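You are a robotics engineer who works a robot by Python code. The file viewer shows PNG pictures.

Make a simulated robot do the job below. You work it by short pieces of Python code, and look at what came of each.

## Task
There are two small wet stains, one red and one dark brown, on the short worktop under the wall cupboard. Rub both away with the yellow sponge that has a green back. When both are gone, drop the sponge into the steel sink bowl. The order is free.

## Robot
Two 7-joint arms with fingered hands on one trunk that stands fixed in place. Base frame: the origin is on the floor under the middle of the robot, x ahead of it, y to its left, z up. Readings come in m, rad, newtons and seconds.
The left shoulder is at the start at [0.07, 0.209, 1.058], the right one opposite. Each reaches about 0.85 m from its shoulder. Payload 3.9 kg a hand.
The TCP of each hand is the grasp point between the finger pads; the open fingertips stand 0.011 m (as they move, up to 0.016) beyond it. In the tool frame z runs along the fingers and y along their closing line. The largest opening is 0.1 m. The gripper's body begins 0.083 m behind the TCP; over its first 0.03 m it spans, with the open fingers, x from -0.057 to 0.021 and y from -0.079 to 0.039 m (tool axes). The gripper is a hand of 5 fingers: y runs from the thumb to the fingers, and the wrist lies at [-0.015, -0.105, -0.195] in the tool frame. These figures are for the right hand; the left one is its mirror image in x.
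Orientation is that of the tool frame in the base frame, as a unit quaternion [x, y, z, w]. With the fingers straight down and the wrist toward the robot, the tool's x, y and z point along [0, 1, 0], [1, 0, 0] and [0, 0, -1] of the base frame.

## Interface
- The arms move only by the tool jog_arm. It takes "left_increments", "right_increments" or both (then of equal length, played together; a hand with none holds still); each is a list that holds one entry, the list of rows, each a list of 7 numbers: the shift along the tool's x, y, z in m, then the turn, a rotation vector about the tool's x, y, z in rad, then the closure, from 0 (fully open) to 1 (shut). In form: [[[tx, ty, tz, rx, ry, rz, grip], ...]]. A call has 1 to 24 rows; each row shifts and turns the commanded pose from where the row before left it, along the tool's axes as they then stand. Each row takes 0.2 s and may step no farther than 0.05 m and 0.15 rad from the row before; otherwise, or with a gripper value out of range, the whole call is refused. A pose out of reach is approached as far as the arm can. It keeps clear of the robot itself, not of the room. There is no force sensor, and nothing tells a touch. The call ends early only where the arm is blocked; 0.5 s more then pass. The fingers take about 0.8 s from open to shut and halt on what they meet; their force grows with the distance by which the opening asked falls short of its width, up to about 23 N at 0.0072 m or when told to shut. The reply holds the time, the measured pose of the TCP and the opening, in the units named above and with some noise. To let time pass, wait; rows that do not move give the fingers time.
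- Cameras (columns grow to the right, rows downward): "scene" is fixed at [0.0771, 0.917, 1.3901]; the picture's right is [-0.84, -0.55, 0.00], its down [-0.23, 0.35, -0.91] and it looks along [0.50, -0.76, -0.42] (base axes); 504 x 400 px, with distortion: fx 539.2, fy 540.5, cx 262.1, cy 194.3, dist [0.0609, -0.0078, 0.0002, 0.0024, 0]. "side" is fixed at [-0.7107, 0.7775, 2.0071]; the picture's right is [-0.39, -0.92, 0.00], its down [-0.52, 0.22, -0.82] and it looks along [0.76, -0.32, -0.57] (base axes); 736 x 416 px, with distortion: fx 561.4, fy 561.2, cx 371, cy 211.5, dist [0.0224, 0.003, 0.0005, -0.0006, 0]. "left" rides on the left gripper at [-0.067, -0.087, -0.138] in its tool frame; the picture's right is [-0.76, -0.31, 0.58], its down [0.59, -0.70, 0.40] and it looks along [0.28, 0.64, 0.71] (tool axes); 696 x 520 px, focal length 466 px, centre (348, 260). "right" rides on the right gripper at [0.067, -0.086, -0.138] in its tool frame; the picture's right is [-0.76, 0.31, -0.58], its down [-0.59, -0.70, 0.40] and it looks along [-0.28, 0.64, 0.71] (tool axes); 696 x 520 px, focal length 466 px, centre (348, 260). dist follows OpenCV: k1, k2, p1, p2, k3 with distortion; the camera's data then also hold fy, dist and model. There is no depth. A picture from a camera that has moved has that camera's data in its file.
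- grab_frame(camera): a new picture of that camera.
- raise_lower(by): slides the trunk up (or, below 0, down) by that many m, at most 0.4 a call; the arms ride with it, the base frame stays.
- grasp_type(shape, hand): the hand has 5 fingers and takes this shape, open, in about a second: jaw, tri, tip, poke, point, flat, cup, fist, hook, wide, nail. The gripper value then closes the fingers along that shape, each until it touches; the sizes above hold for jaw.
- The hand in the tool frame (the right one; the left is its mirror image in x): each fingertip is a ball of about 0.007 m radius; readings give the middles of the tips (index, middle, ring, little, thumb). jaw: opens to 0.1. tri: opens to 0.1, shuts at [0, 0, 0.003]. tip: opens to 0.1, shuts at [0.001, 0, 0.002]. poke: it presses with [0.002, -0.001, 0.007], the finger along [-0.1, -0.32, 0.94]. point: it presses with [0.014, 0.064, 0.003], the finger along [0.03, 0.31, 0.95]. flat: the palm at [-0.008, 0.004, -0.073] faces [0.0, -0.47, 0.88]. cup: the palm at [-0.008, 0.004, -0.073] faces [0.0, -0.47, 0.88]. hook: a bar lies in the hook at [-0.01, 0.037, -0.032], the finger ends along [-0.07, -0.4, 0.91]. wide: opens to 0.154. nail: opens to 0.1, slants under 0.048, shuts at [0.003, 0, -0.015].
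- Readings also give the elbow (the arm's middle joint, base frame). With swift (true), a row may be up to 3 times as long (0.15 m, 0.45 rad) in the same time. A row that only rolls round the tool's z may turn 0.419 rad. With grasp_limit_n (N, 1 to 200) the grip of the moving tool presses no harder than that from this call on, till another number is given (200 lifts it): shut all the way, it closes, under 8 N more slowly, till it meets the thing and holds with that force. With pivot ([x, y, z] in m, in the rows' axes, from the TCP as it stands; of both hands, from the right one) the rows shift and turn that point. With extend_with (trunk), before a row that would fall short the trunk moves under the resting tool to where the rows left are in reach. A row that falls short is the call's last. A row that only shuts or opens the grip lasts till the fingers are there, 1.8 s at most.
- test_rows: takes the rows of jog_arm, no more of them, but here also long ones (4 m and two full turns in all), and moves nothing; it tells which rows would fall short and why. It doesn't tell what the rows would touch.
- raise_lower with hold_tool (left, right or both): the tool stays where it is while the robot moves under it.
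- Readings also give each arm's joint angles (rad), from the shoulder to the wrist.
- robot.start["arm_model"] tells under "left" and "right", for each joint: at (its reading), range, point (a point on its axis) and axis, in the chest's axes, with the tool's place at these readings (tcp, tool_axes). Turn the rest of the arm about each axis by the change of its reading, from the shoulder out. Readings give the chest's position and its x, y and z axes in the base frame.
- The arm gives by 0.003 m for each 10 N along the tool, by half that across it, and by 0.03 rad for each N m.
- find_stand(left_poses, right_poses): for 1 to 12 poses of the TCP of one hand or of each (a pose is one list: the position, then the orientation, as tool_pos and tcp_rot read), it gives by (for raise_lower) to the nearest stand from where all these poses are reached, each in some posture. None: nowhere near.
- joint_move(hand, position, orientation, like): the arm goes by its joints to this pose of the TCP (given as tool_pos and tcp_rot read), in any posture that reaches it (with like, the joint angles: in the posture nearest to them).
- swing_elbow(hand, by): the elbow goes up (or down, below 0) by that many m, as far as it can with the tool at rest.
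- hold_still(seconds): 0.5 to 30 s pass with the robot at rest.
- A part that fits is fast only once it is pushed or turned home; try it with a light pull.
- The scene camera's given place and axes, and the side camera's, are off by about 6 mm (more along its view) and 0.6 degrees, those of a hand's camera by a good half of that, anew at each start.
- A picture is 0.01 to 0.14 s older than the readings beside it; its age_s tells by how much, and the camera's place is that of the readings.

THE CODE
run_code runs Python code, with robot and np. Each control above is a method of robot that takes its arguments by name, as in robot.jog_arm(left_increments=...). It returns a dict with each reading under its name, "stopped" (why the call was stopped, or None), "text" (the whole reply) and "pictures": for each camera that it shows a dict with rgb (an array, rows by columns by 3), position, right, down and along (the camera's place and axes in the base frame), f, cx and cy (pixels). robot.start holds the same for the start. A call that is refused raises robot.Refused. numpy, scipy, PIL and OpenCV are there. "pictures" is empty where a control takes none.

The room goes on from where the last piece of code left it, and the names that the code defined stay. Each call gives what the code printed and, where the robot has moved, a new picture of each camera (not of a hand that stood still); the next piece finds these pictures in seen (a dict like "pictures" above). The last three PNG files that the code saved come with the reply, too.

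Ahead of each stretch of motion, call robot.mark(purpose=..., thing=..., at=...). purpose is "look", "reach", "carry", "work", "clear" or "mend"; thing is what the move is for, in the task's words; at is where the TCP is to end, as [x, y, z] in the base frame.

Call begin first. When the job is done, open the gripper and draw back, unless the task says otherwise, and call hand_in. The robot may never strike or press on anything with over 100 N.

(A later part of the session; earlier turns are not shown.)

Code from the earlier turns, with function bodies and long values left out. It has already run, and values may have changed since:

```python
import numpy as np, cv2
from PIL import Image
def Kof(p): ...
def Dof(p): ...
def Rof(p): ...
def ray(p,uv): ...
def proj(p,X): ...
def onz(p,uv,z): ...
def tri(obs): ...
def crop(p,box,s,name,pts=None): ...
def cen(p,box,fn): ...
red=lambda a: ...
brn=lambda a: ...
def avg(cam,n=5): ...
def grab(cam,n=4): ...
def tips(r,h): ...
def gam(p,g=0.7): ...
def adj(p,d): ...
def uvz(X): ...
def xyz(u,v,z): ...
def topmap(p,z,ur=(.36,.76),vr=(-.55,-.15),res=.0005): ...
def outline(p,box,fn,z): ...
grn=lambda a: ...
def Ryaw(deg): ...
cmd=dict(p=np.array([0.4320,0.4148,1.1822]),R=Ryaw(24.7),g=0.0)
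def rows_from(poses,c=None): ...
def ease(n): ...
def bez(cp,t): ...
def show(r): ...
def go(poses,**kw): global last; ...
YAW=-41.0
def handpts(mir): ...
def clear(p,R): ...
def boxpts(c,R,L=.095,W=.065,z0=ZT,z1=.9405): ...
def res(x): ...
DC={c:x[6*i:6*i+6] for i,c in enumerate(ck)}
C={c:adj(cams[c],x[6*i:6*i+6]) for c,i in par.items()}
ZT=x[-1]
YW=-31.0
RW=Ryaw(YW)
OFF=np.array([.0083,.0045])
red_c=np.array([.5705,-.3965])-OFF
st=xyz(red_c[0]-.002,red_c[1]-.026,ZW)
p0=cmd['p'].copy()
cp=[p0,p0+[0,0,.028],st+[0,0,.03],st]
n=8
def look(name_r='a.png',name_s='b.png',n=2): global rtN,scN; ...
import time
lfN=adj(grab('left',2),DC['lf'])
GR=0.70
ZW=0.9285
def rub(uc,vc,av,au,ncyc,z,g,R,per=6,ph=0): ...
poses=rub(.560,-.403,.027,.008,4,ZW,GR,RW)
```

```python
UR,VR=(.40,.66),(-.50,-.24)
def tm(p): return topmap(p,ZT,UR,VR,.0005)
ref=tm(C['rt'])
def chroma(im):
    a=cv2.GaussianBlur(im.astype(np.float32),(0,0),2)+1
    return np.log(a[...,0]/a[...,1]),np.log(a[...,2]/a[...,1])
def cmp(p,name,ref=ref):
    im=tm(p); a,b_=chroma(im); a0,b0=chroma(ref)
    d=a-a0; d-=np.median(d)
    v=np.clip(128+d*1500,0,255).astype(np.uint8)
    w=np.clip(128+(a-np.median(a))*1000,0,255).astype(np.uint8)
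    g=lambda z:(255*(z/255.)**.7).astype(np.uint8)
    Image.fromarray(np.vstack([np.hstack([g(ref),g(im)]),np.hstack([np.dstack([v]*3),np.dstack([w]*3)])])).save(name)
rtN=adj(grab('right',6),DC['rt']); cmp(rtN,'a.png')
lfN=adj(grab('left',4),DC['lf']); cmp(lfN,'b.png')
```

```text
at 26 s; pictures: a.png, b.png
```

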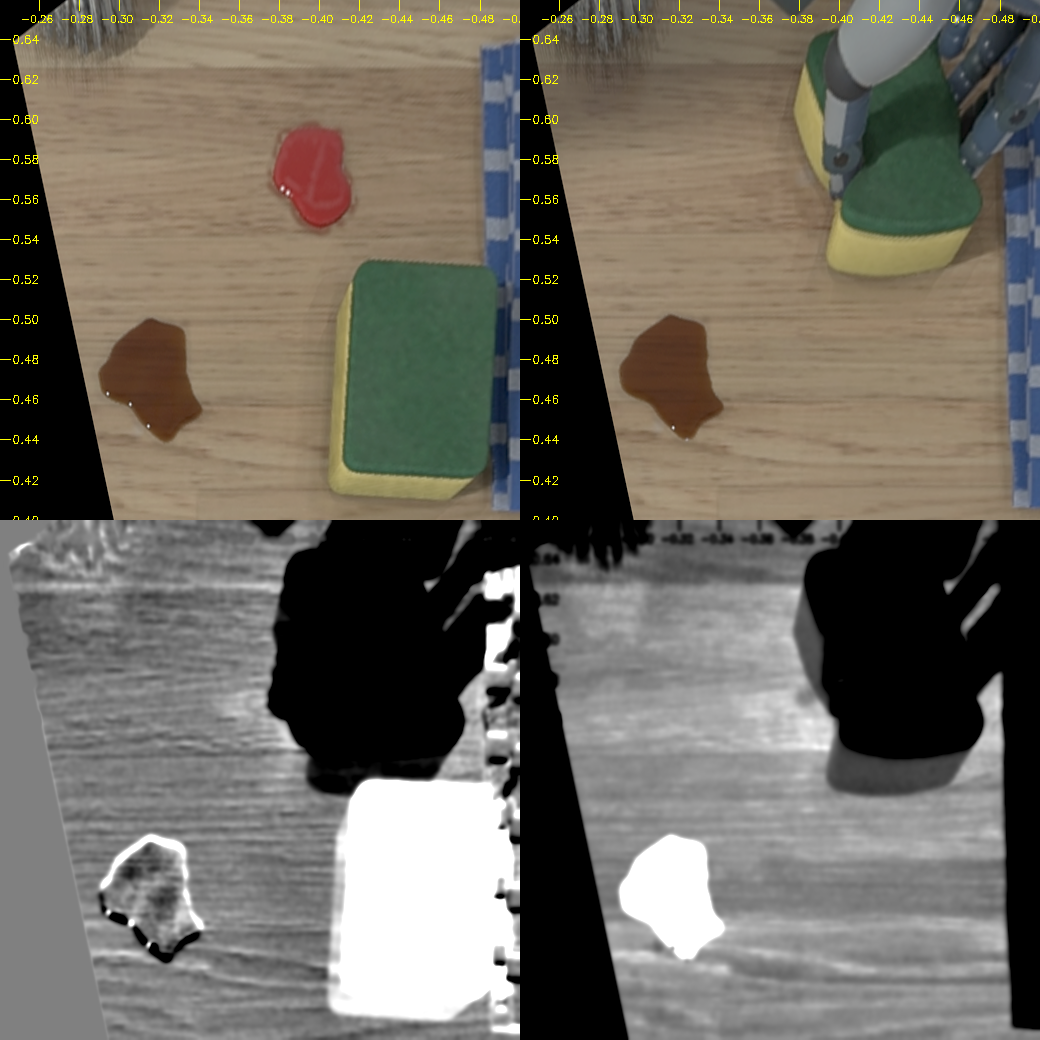

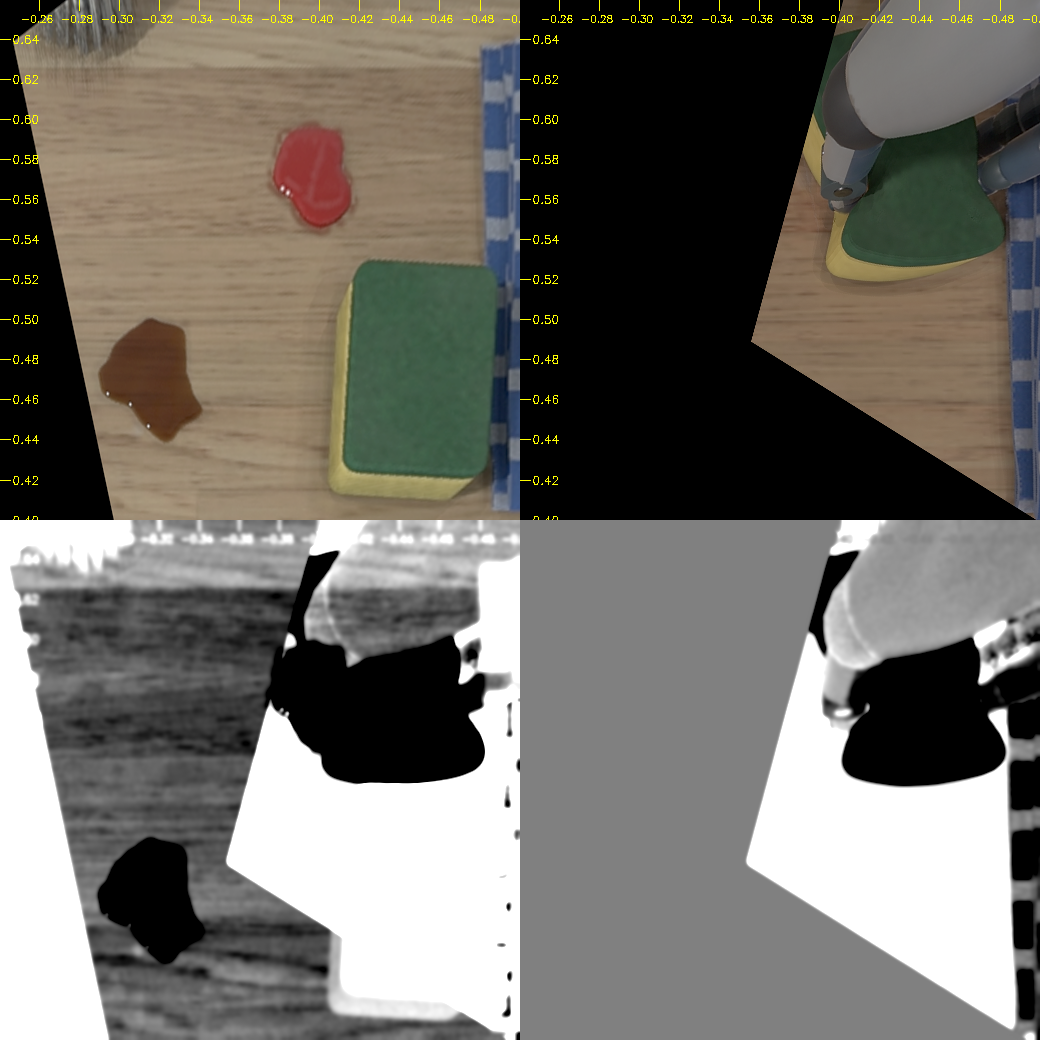

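```python
poses=rub(.557,-.398,.032,.013,24/7,ZW,GR,RW,per=7)[:21]
robot.mark(purpose="work",thing="rub the red stain",at=poses[-1][0].tolist())
r5=go(poses)
look('b.png','c.png',n=5); cmp(rtN,'a.png')
```

```text
stopped None t 30.3
pos [0.6812 0.1738 0.93  ] uvz [ 0.5571 -0.4288  0.93  ] err [-0.0009  0.0008  0.0015] rot err deg [ 0.0565 -0.0998  0.0222]
w 0.0307 tips [[-0.0058, 0.0228, 0.004], [0.0118, 0.0238, 0.0036], [0.0266, 0.0225, 0.0015], [0.042, 0.0196, -0.0108], [-0.0018, -0.0281, 0.0032]]
q [1.806, 0.756, 1.398, 1.293, -1.082, -1.131, 0.29] elbow [0.2947, 0.383, 1.1081] chest [-0.0006, -0.0005, 1.0579] right [0.5172, 0.0003, 1.1082]
at 30 s; pictures: scene, side, b.png, c.png, a.png
```

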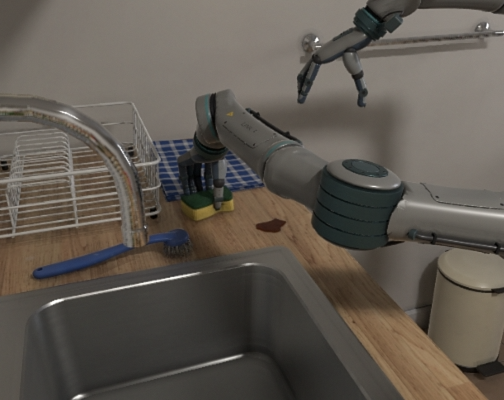

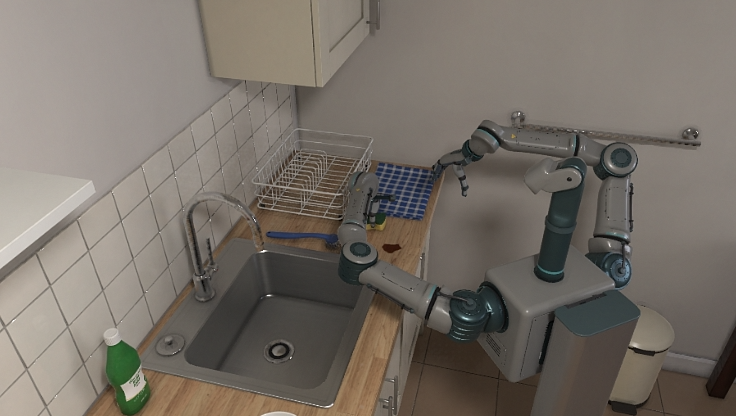

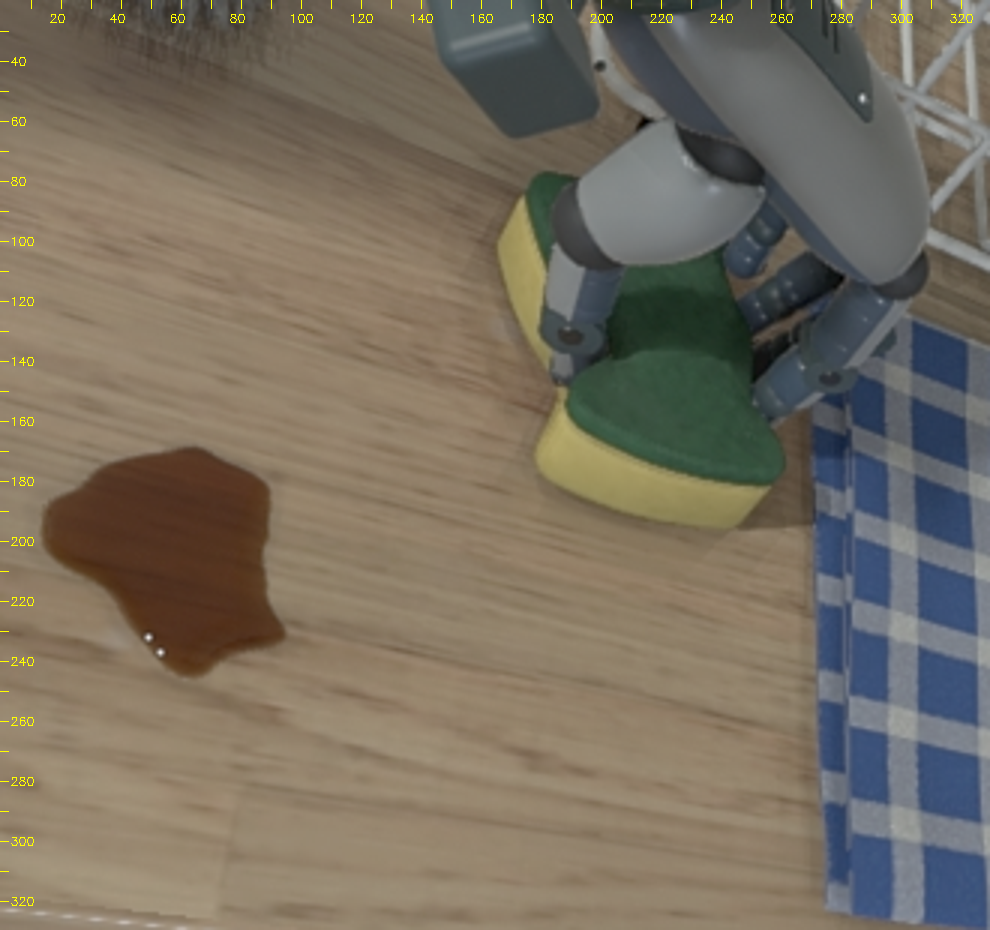

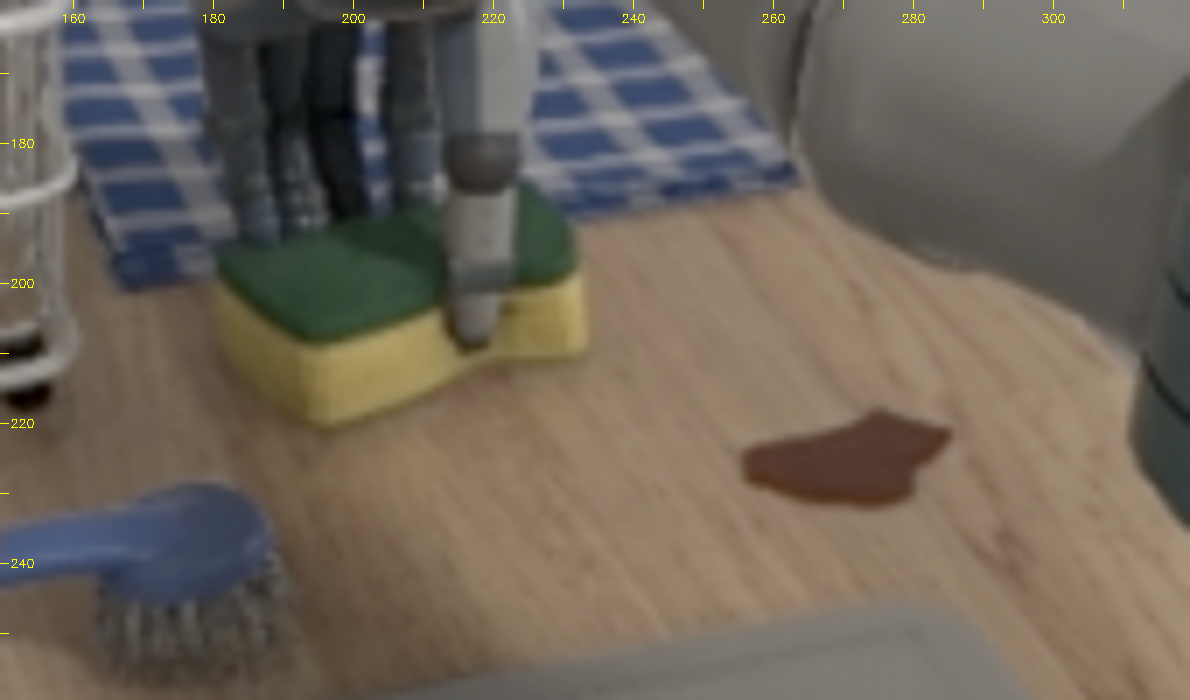

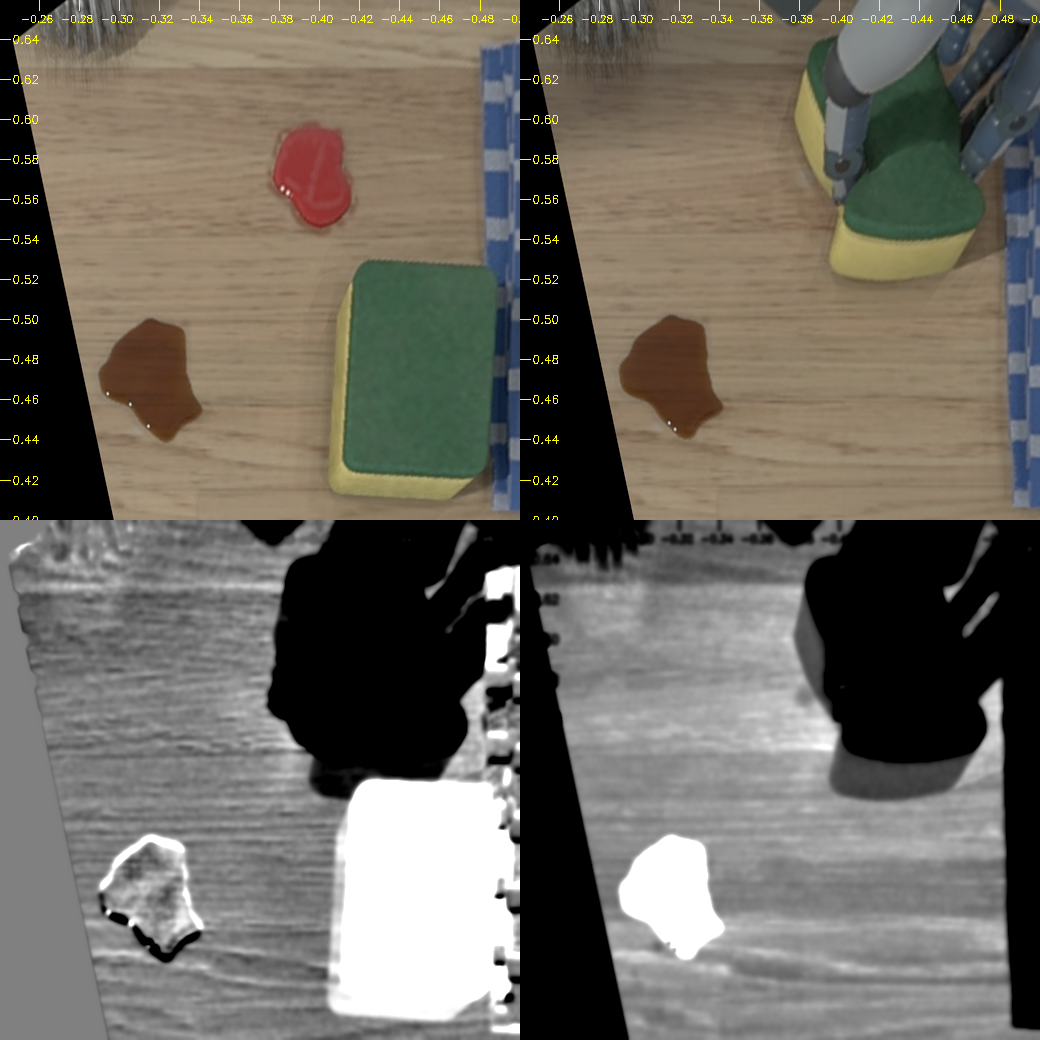

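```python
ZW=0.9275
st=xyz(.460,-.325-.030,ZW)
robot.mark(purpose="carry",thing="sponge to the dark brown stain",at=st.tolist())
p0=cmd['p'].copy()
cp=[p0,p0+[0,0,.028],st+[0,0,.03],st]
poses=[(bez(cp,t),RW,GR) for t in ease(8)]
r6=go(poses)
look('b.png','c.png',n=5); cmp(scN,'a.png',ref=tm(C['sc']))
```

```text
stopped None t 32.4
pos [0.5635 0.1423 0.931 ] uvz [ 0.4597 -0.3556  0.931 ] err [ 0.0003 -0.0006  0.0035] rot err deg [-0.3122  0.0866  0.0786]
w 0.0306 tips [[-0.0049, 0.0245, 0.0038], [0.0113, 0.0251, 0.0049], [0.0266, 0.0225, 0.0015], [0.042, 0.0196, -0.0108], [-0.0011, -0.0286, 0.0038]]
q [1.936, 1.03, 1.333, 1.888, -1.278, -1.136, 0.67] elbow [0.2303, 0.4395, 1.1145] chest [0.0002, -0.0002, 1.0586] right [0.5177, -0.0008, 1.1086]
at 32 s; pictures: scene, left, side, b.png, c.png, a.png
```

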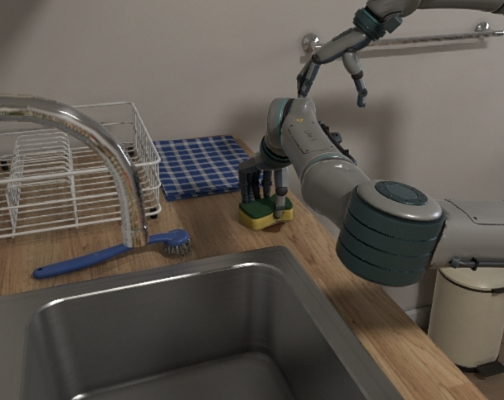

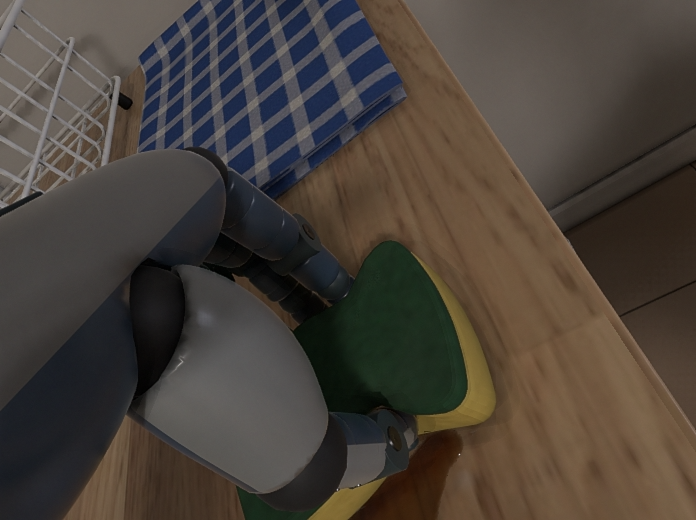

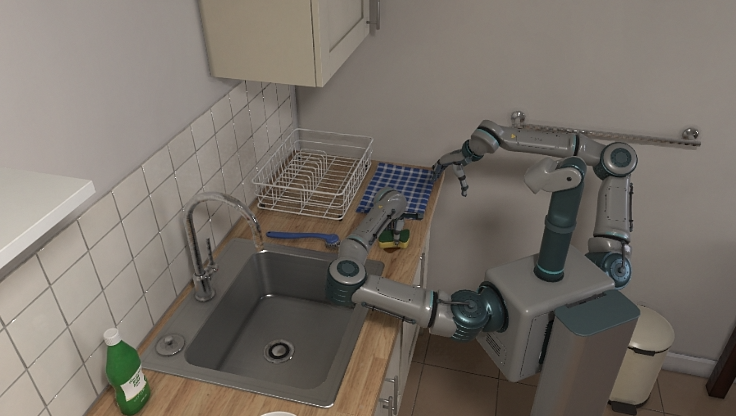

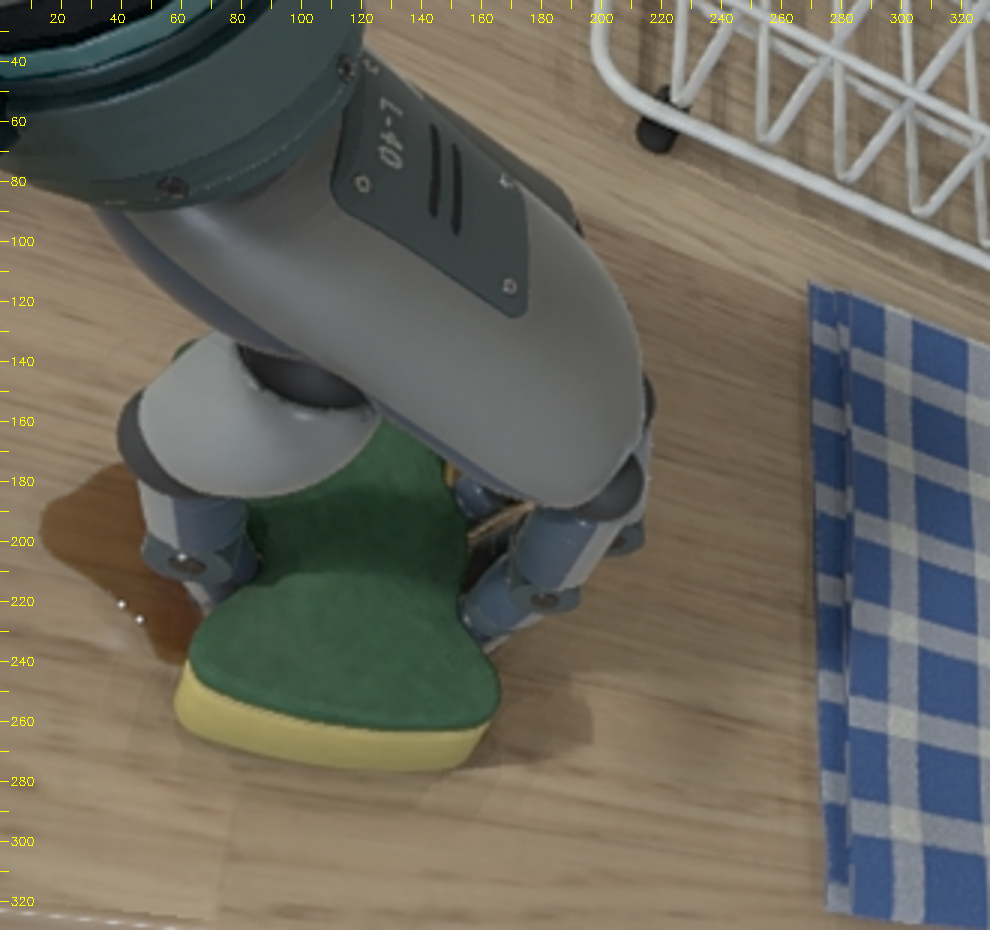

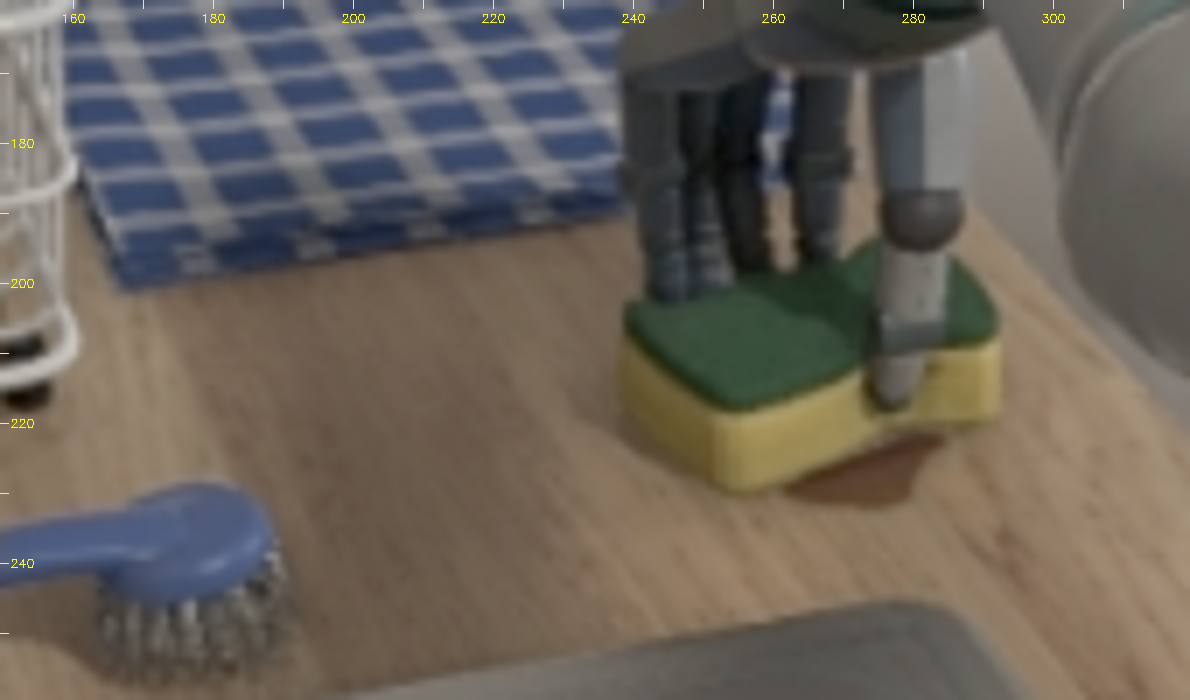

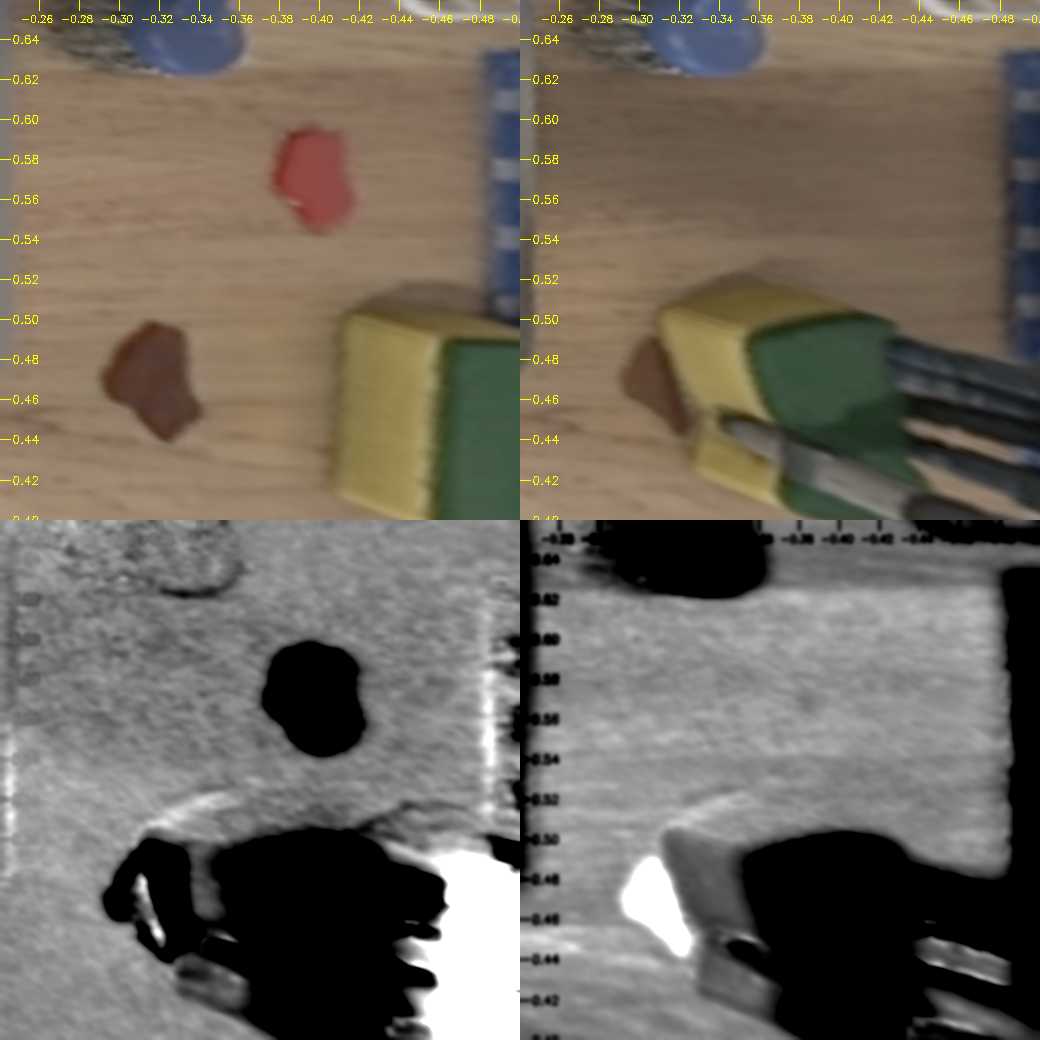

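```python
poses=rub(.460,-.325,.030,.012,4,ZW,GR,RW,per=6)
robot.mark(purpose="work",thing="rub the dark brown stain",at=poses[-1][0].tolist())
r7=go(poses)
look('b.png','c.png',n=5); cmp(rtN,'a.png')
```

```text
stopped None t 37.6
pos [0.5605 0.1416 0.9305] uvz [ 0.4573 -0.3537  0.9305] err [-0.0027 -0.0013  0.003 ] rot err deg [ 0.0131 -0.2558  0.0786]
w 0.0283 tips [[-0.0062, 0.0224, 0.0052], [0.011, 0.0241, 0.0042], [0.0281, 0.0232, 0.0018], [0.042, 0.0196, -0.0108], [-0.002, -0.0289, 0.0041]]
q [1.95, 1.03, 1.325, 1.894, -1.267, -1.14, 0.675] elbow [0.2303, 0.4395, 1.1145] chest [-0.0006, 0.0003, 1.0574] right [0.5177, -0.0002, 1.108]
at 38 s; pictures: scene, left, side, b.png, c.png, a.png
```

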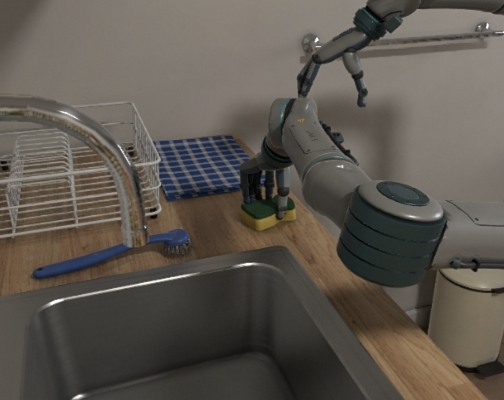

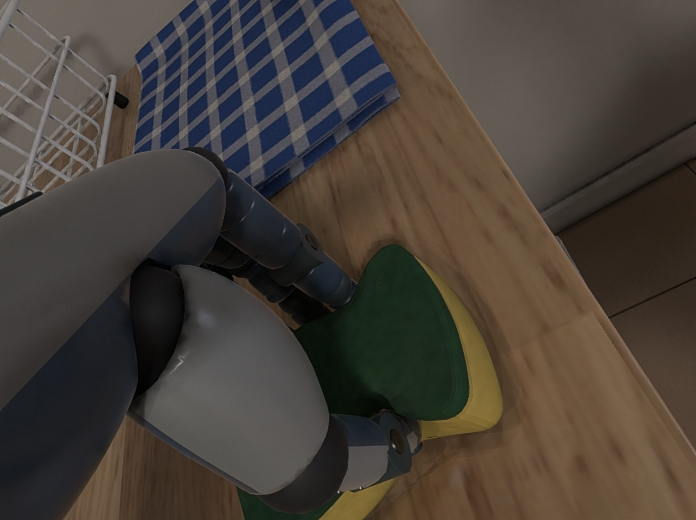

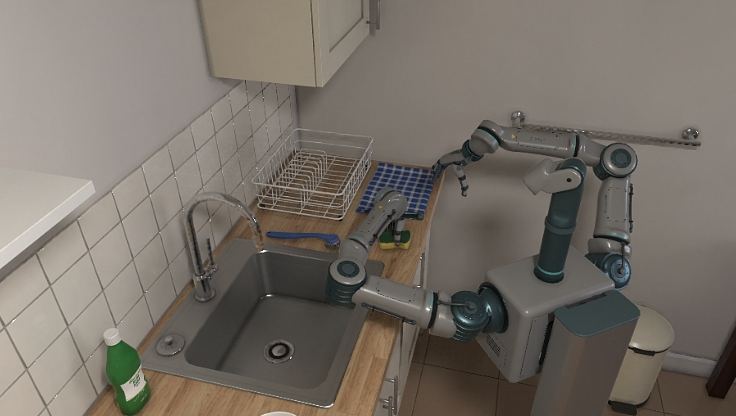

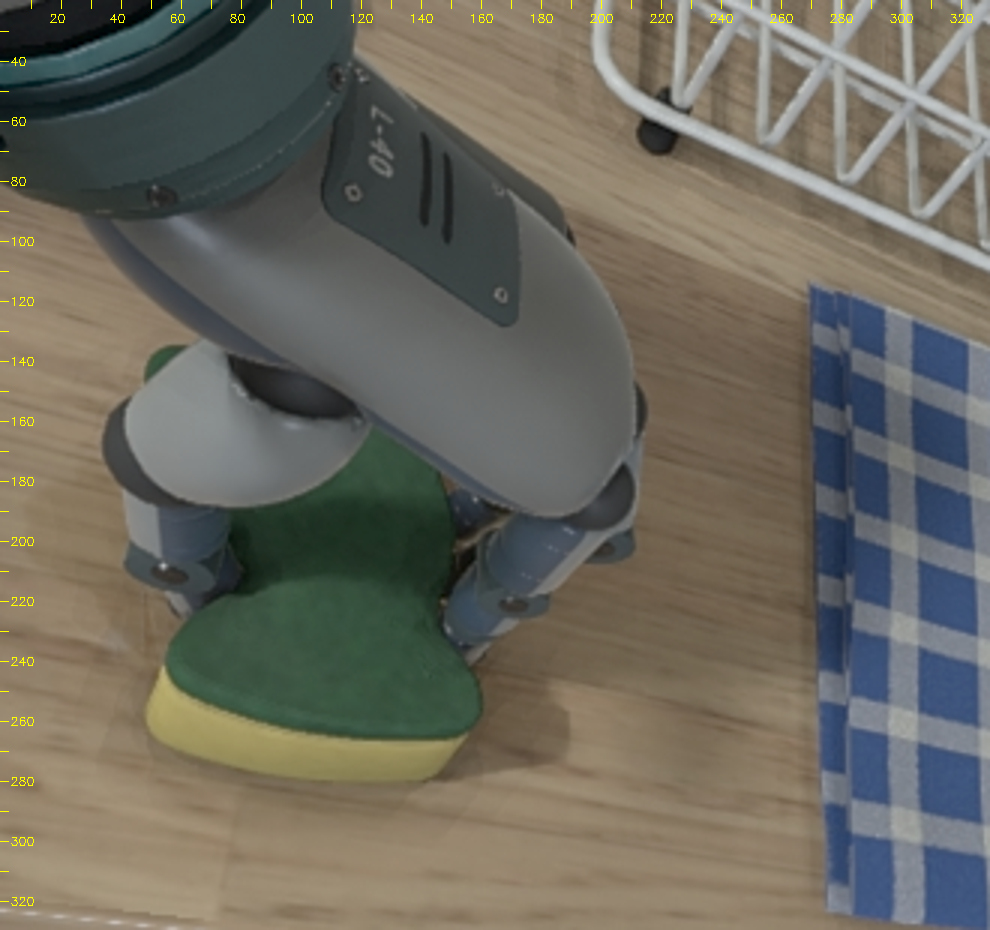

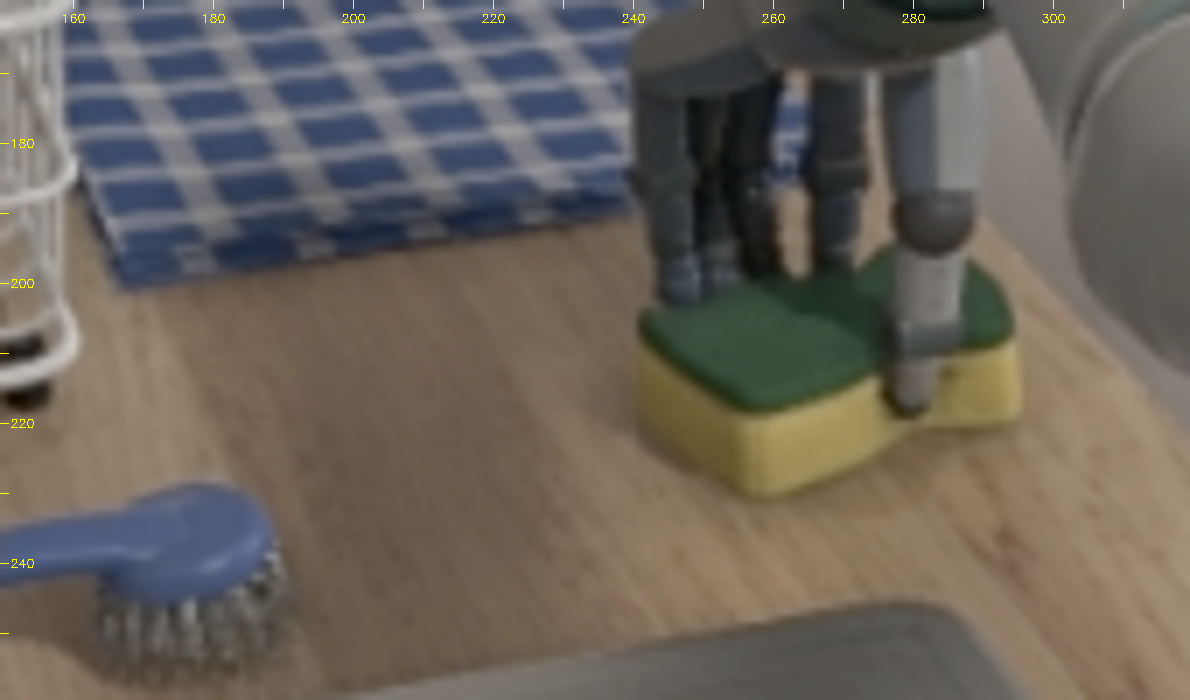

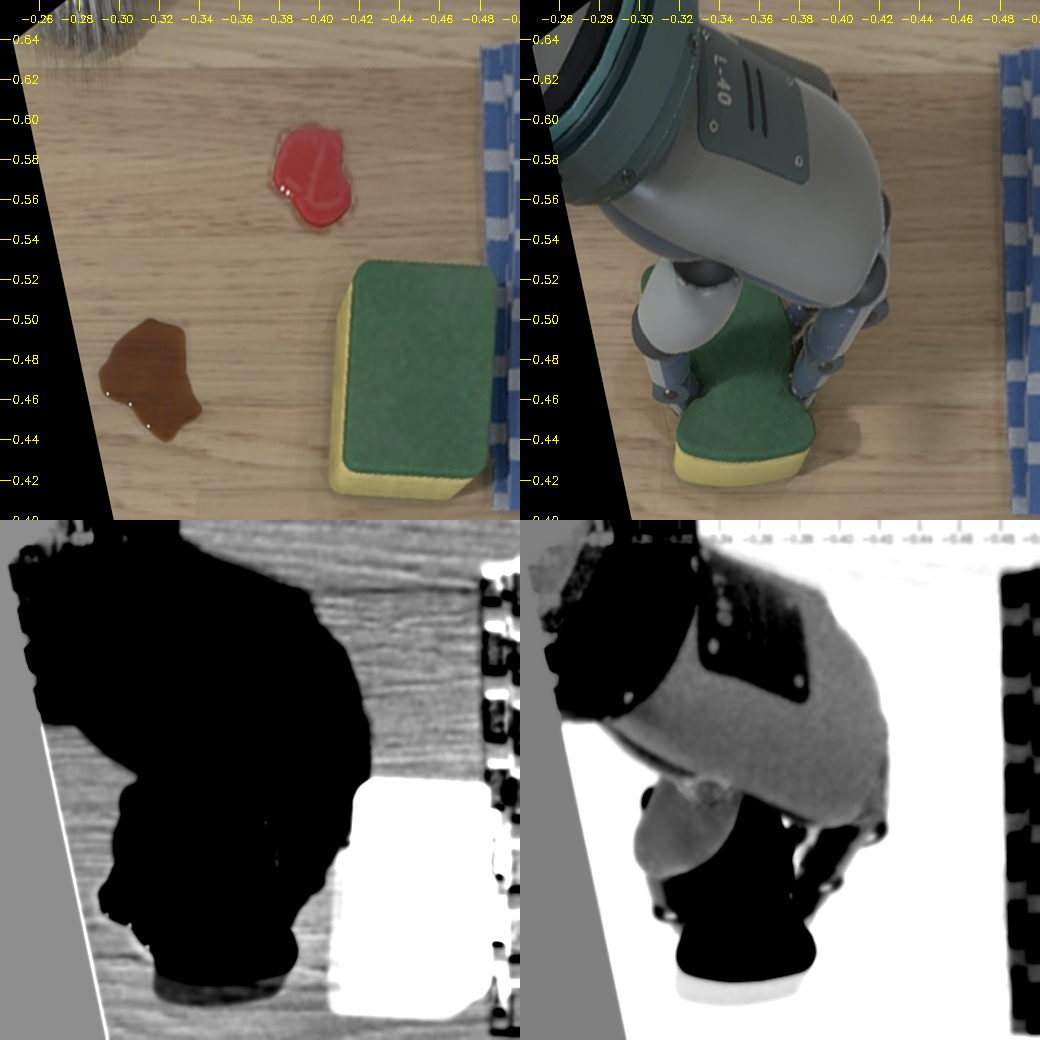

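```python
def tm2(p,ur=(.40,.54),vr=(-.40,-.24),res=.0003): return topmap(p,ZT,ur,vr,res)
lfN=adj(grab('left',6),DC['lf']); rtN=adj(grab('right',8),DC['rt']); scN=adj(grab('scene',8),DC['sc'])
def enh(im):
    a=cv2.GaussianBlur(im.astype(np.float32),(0,0),1.5)+1
    rg=np.log(a[...,0]/a[...,1]); bg=np.log(a[...,2]/a[...,0]); m=(rg>.12)&(rg<.5)&(bg>-.9)&(a[...,0]>30)
    f=lambda z,k:np.dstack([np.clip(128+(z-np.median(z[m]))*k,0,255).astype(np.uint8)]*3)
    return np.vstack([(255*(im/255.)**.7).astype(np.uint8),f(-bg,700)])
Image.fromarray(np.hstack([enh(tm2(q)) for q in (C['rt'],rtN,lfN)])).save('a.png')
Image.fromarray(np.hstack([enh(tm2(q)) for q in (C['sc'],scN)])).save('b.png')
```

```text
at 38 s; pictures: a.png, b.png
```

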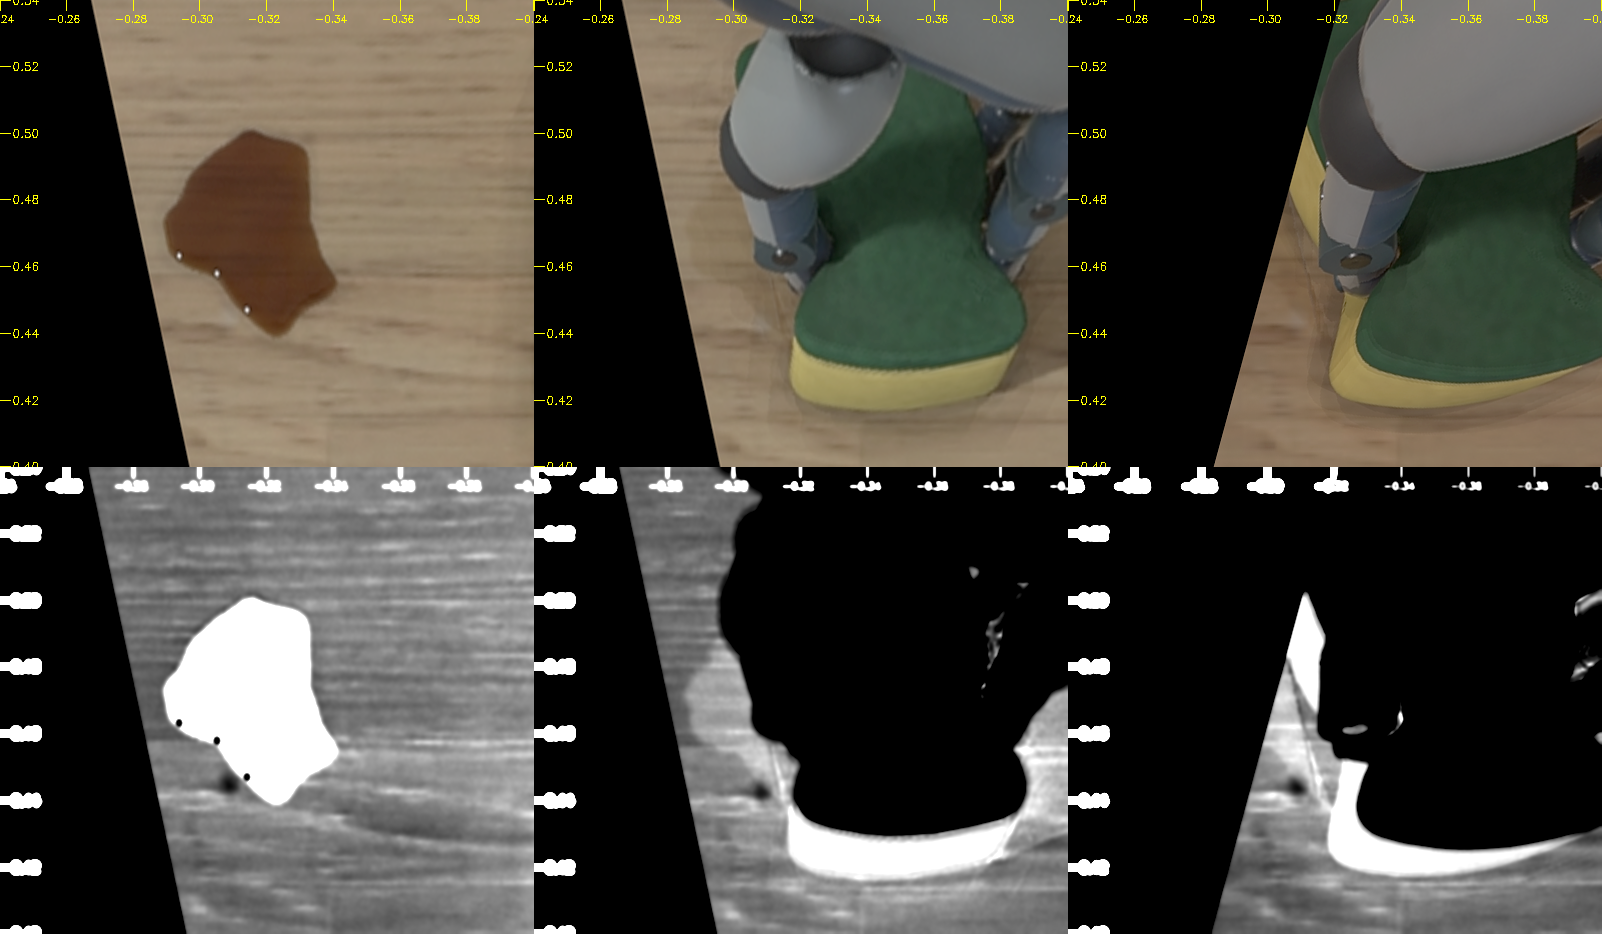

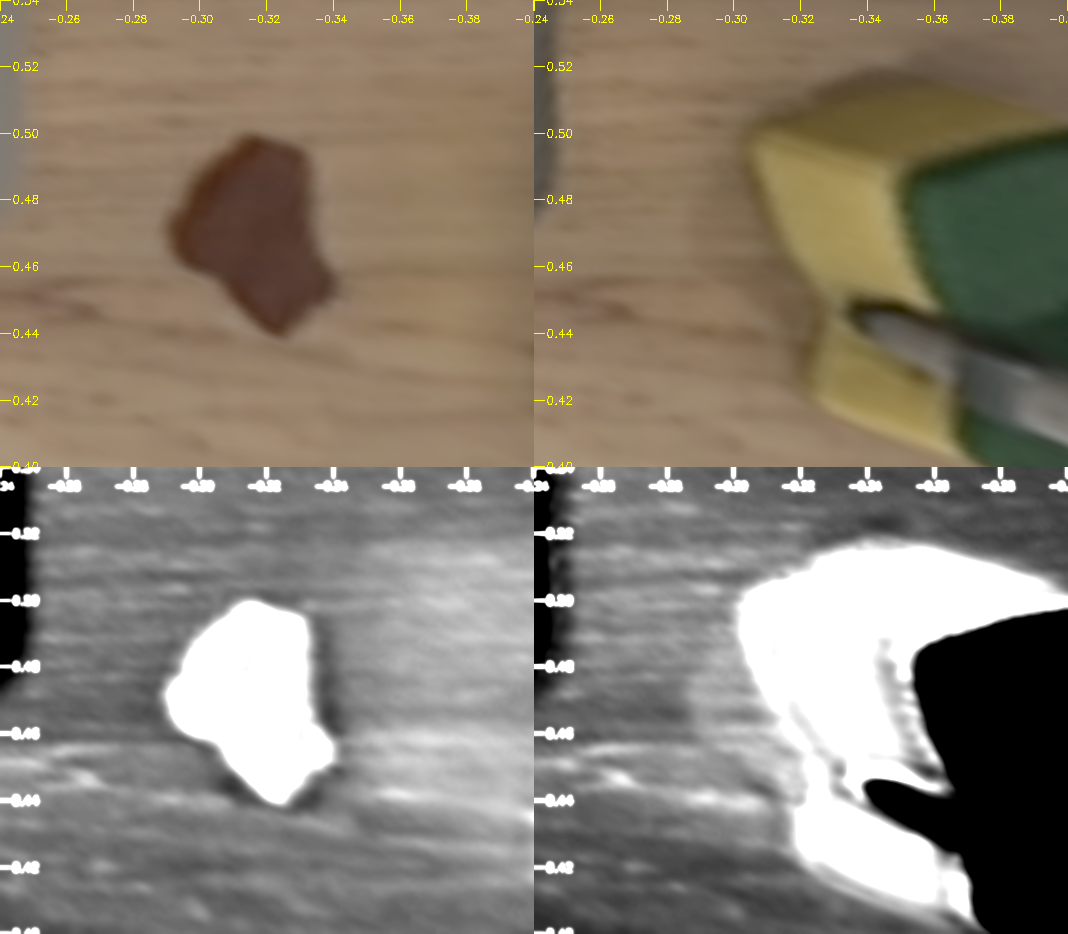

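```python
poses=rub(.459,-.324,.032,.013,4,ZW-.0005,GR,RW,per=6)
robot.mark(purpose="work",thing="rub the dark brown stain",at=poses[-1][0].tolist())
r8=go(poses)
rtP,scP=rtN,scN
lfN=adj(grab('left',6),DC['lf']); rtN=adj(grab('right',8),DC['rt']); scN=adj(grab('scene',8),DC['sc'])
Image.fromarray(np.hstack([enh(tm2(q)) for q in (rtP,rtN,lfN)])).save('a.png')
Image.fromarray(np.hstack([enh(tm2(q)) for q in (scP,scN)])).save('b.png')
```

```text
stopped None t 42.8
pos [0.5622 0.1417 0.9304] uvz [ 0.4584 -0.355   0.9304] err [-0.0012  0.0002  0.0034] rot err deg [-0.0433 -0.1561  0.0786]
w 0.0283 tips [[-0.0062, 0.0224, 0.0052], [0.011, 0.0241, 0.0042], [0.0281, 0.0232, 0.0018], [0.042, 0.0196, -0.0108], [-0.002, -0.0289, 0.0041]]
q [1.918, 1.026, 1.353, 1.885, -1.276, -1.147, 0.674] elbow [0.2342, 0.4436, 1.1107] chest [-0.0007, -0.0001, 1.0588] right [0.5178, -0.0003, 1.1079]
at 43 s; pictures: scene, side, a.png, b.png
```

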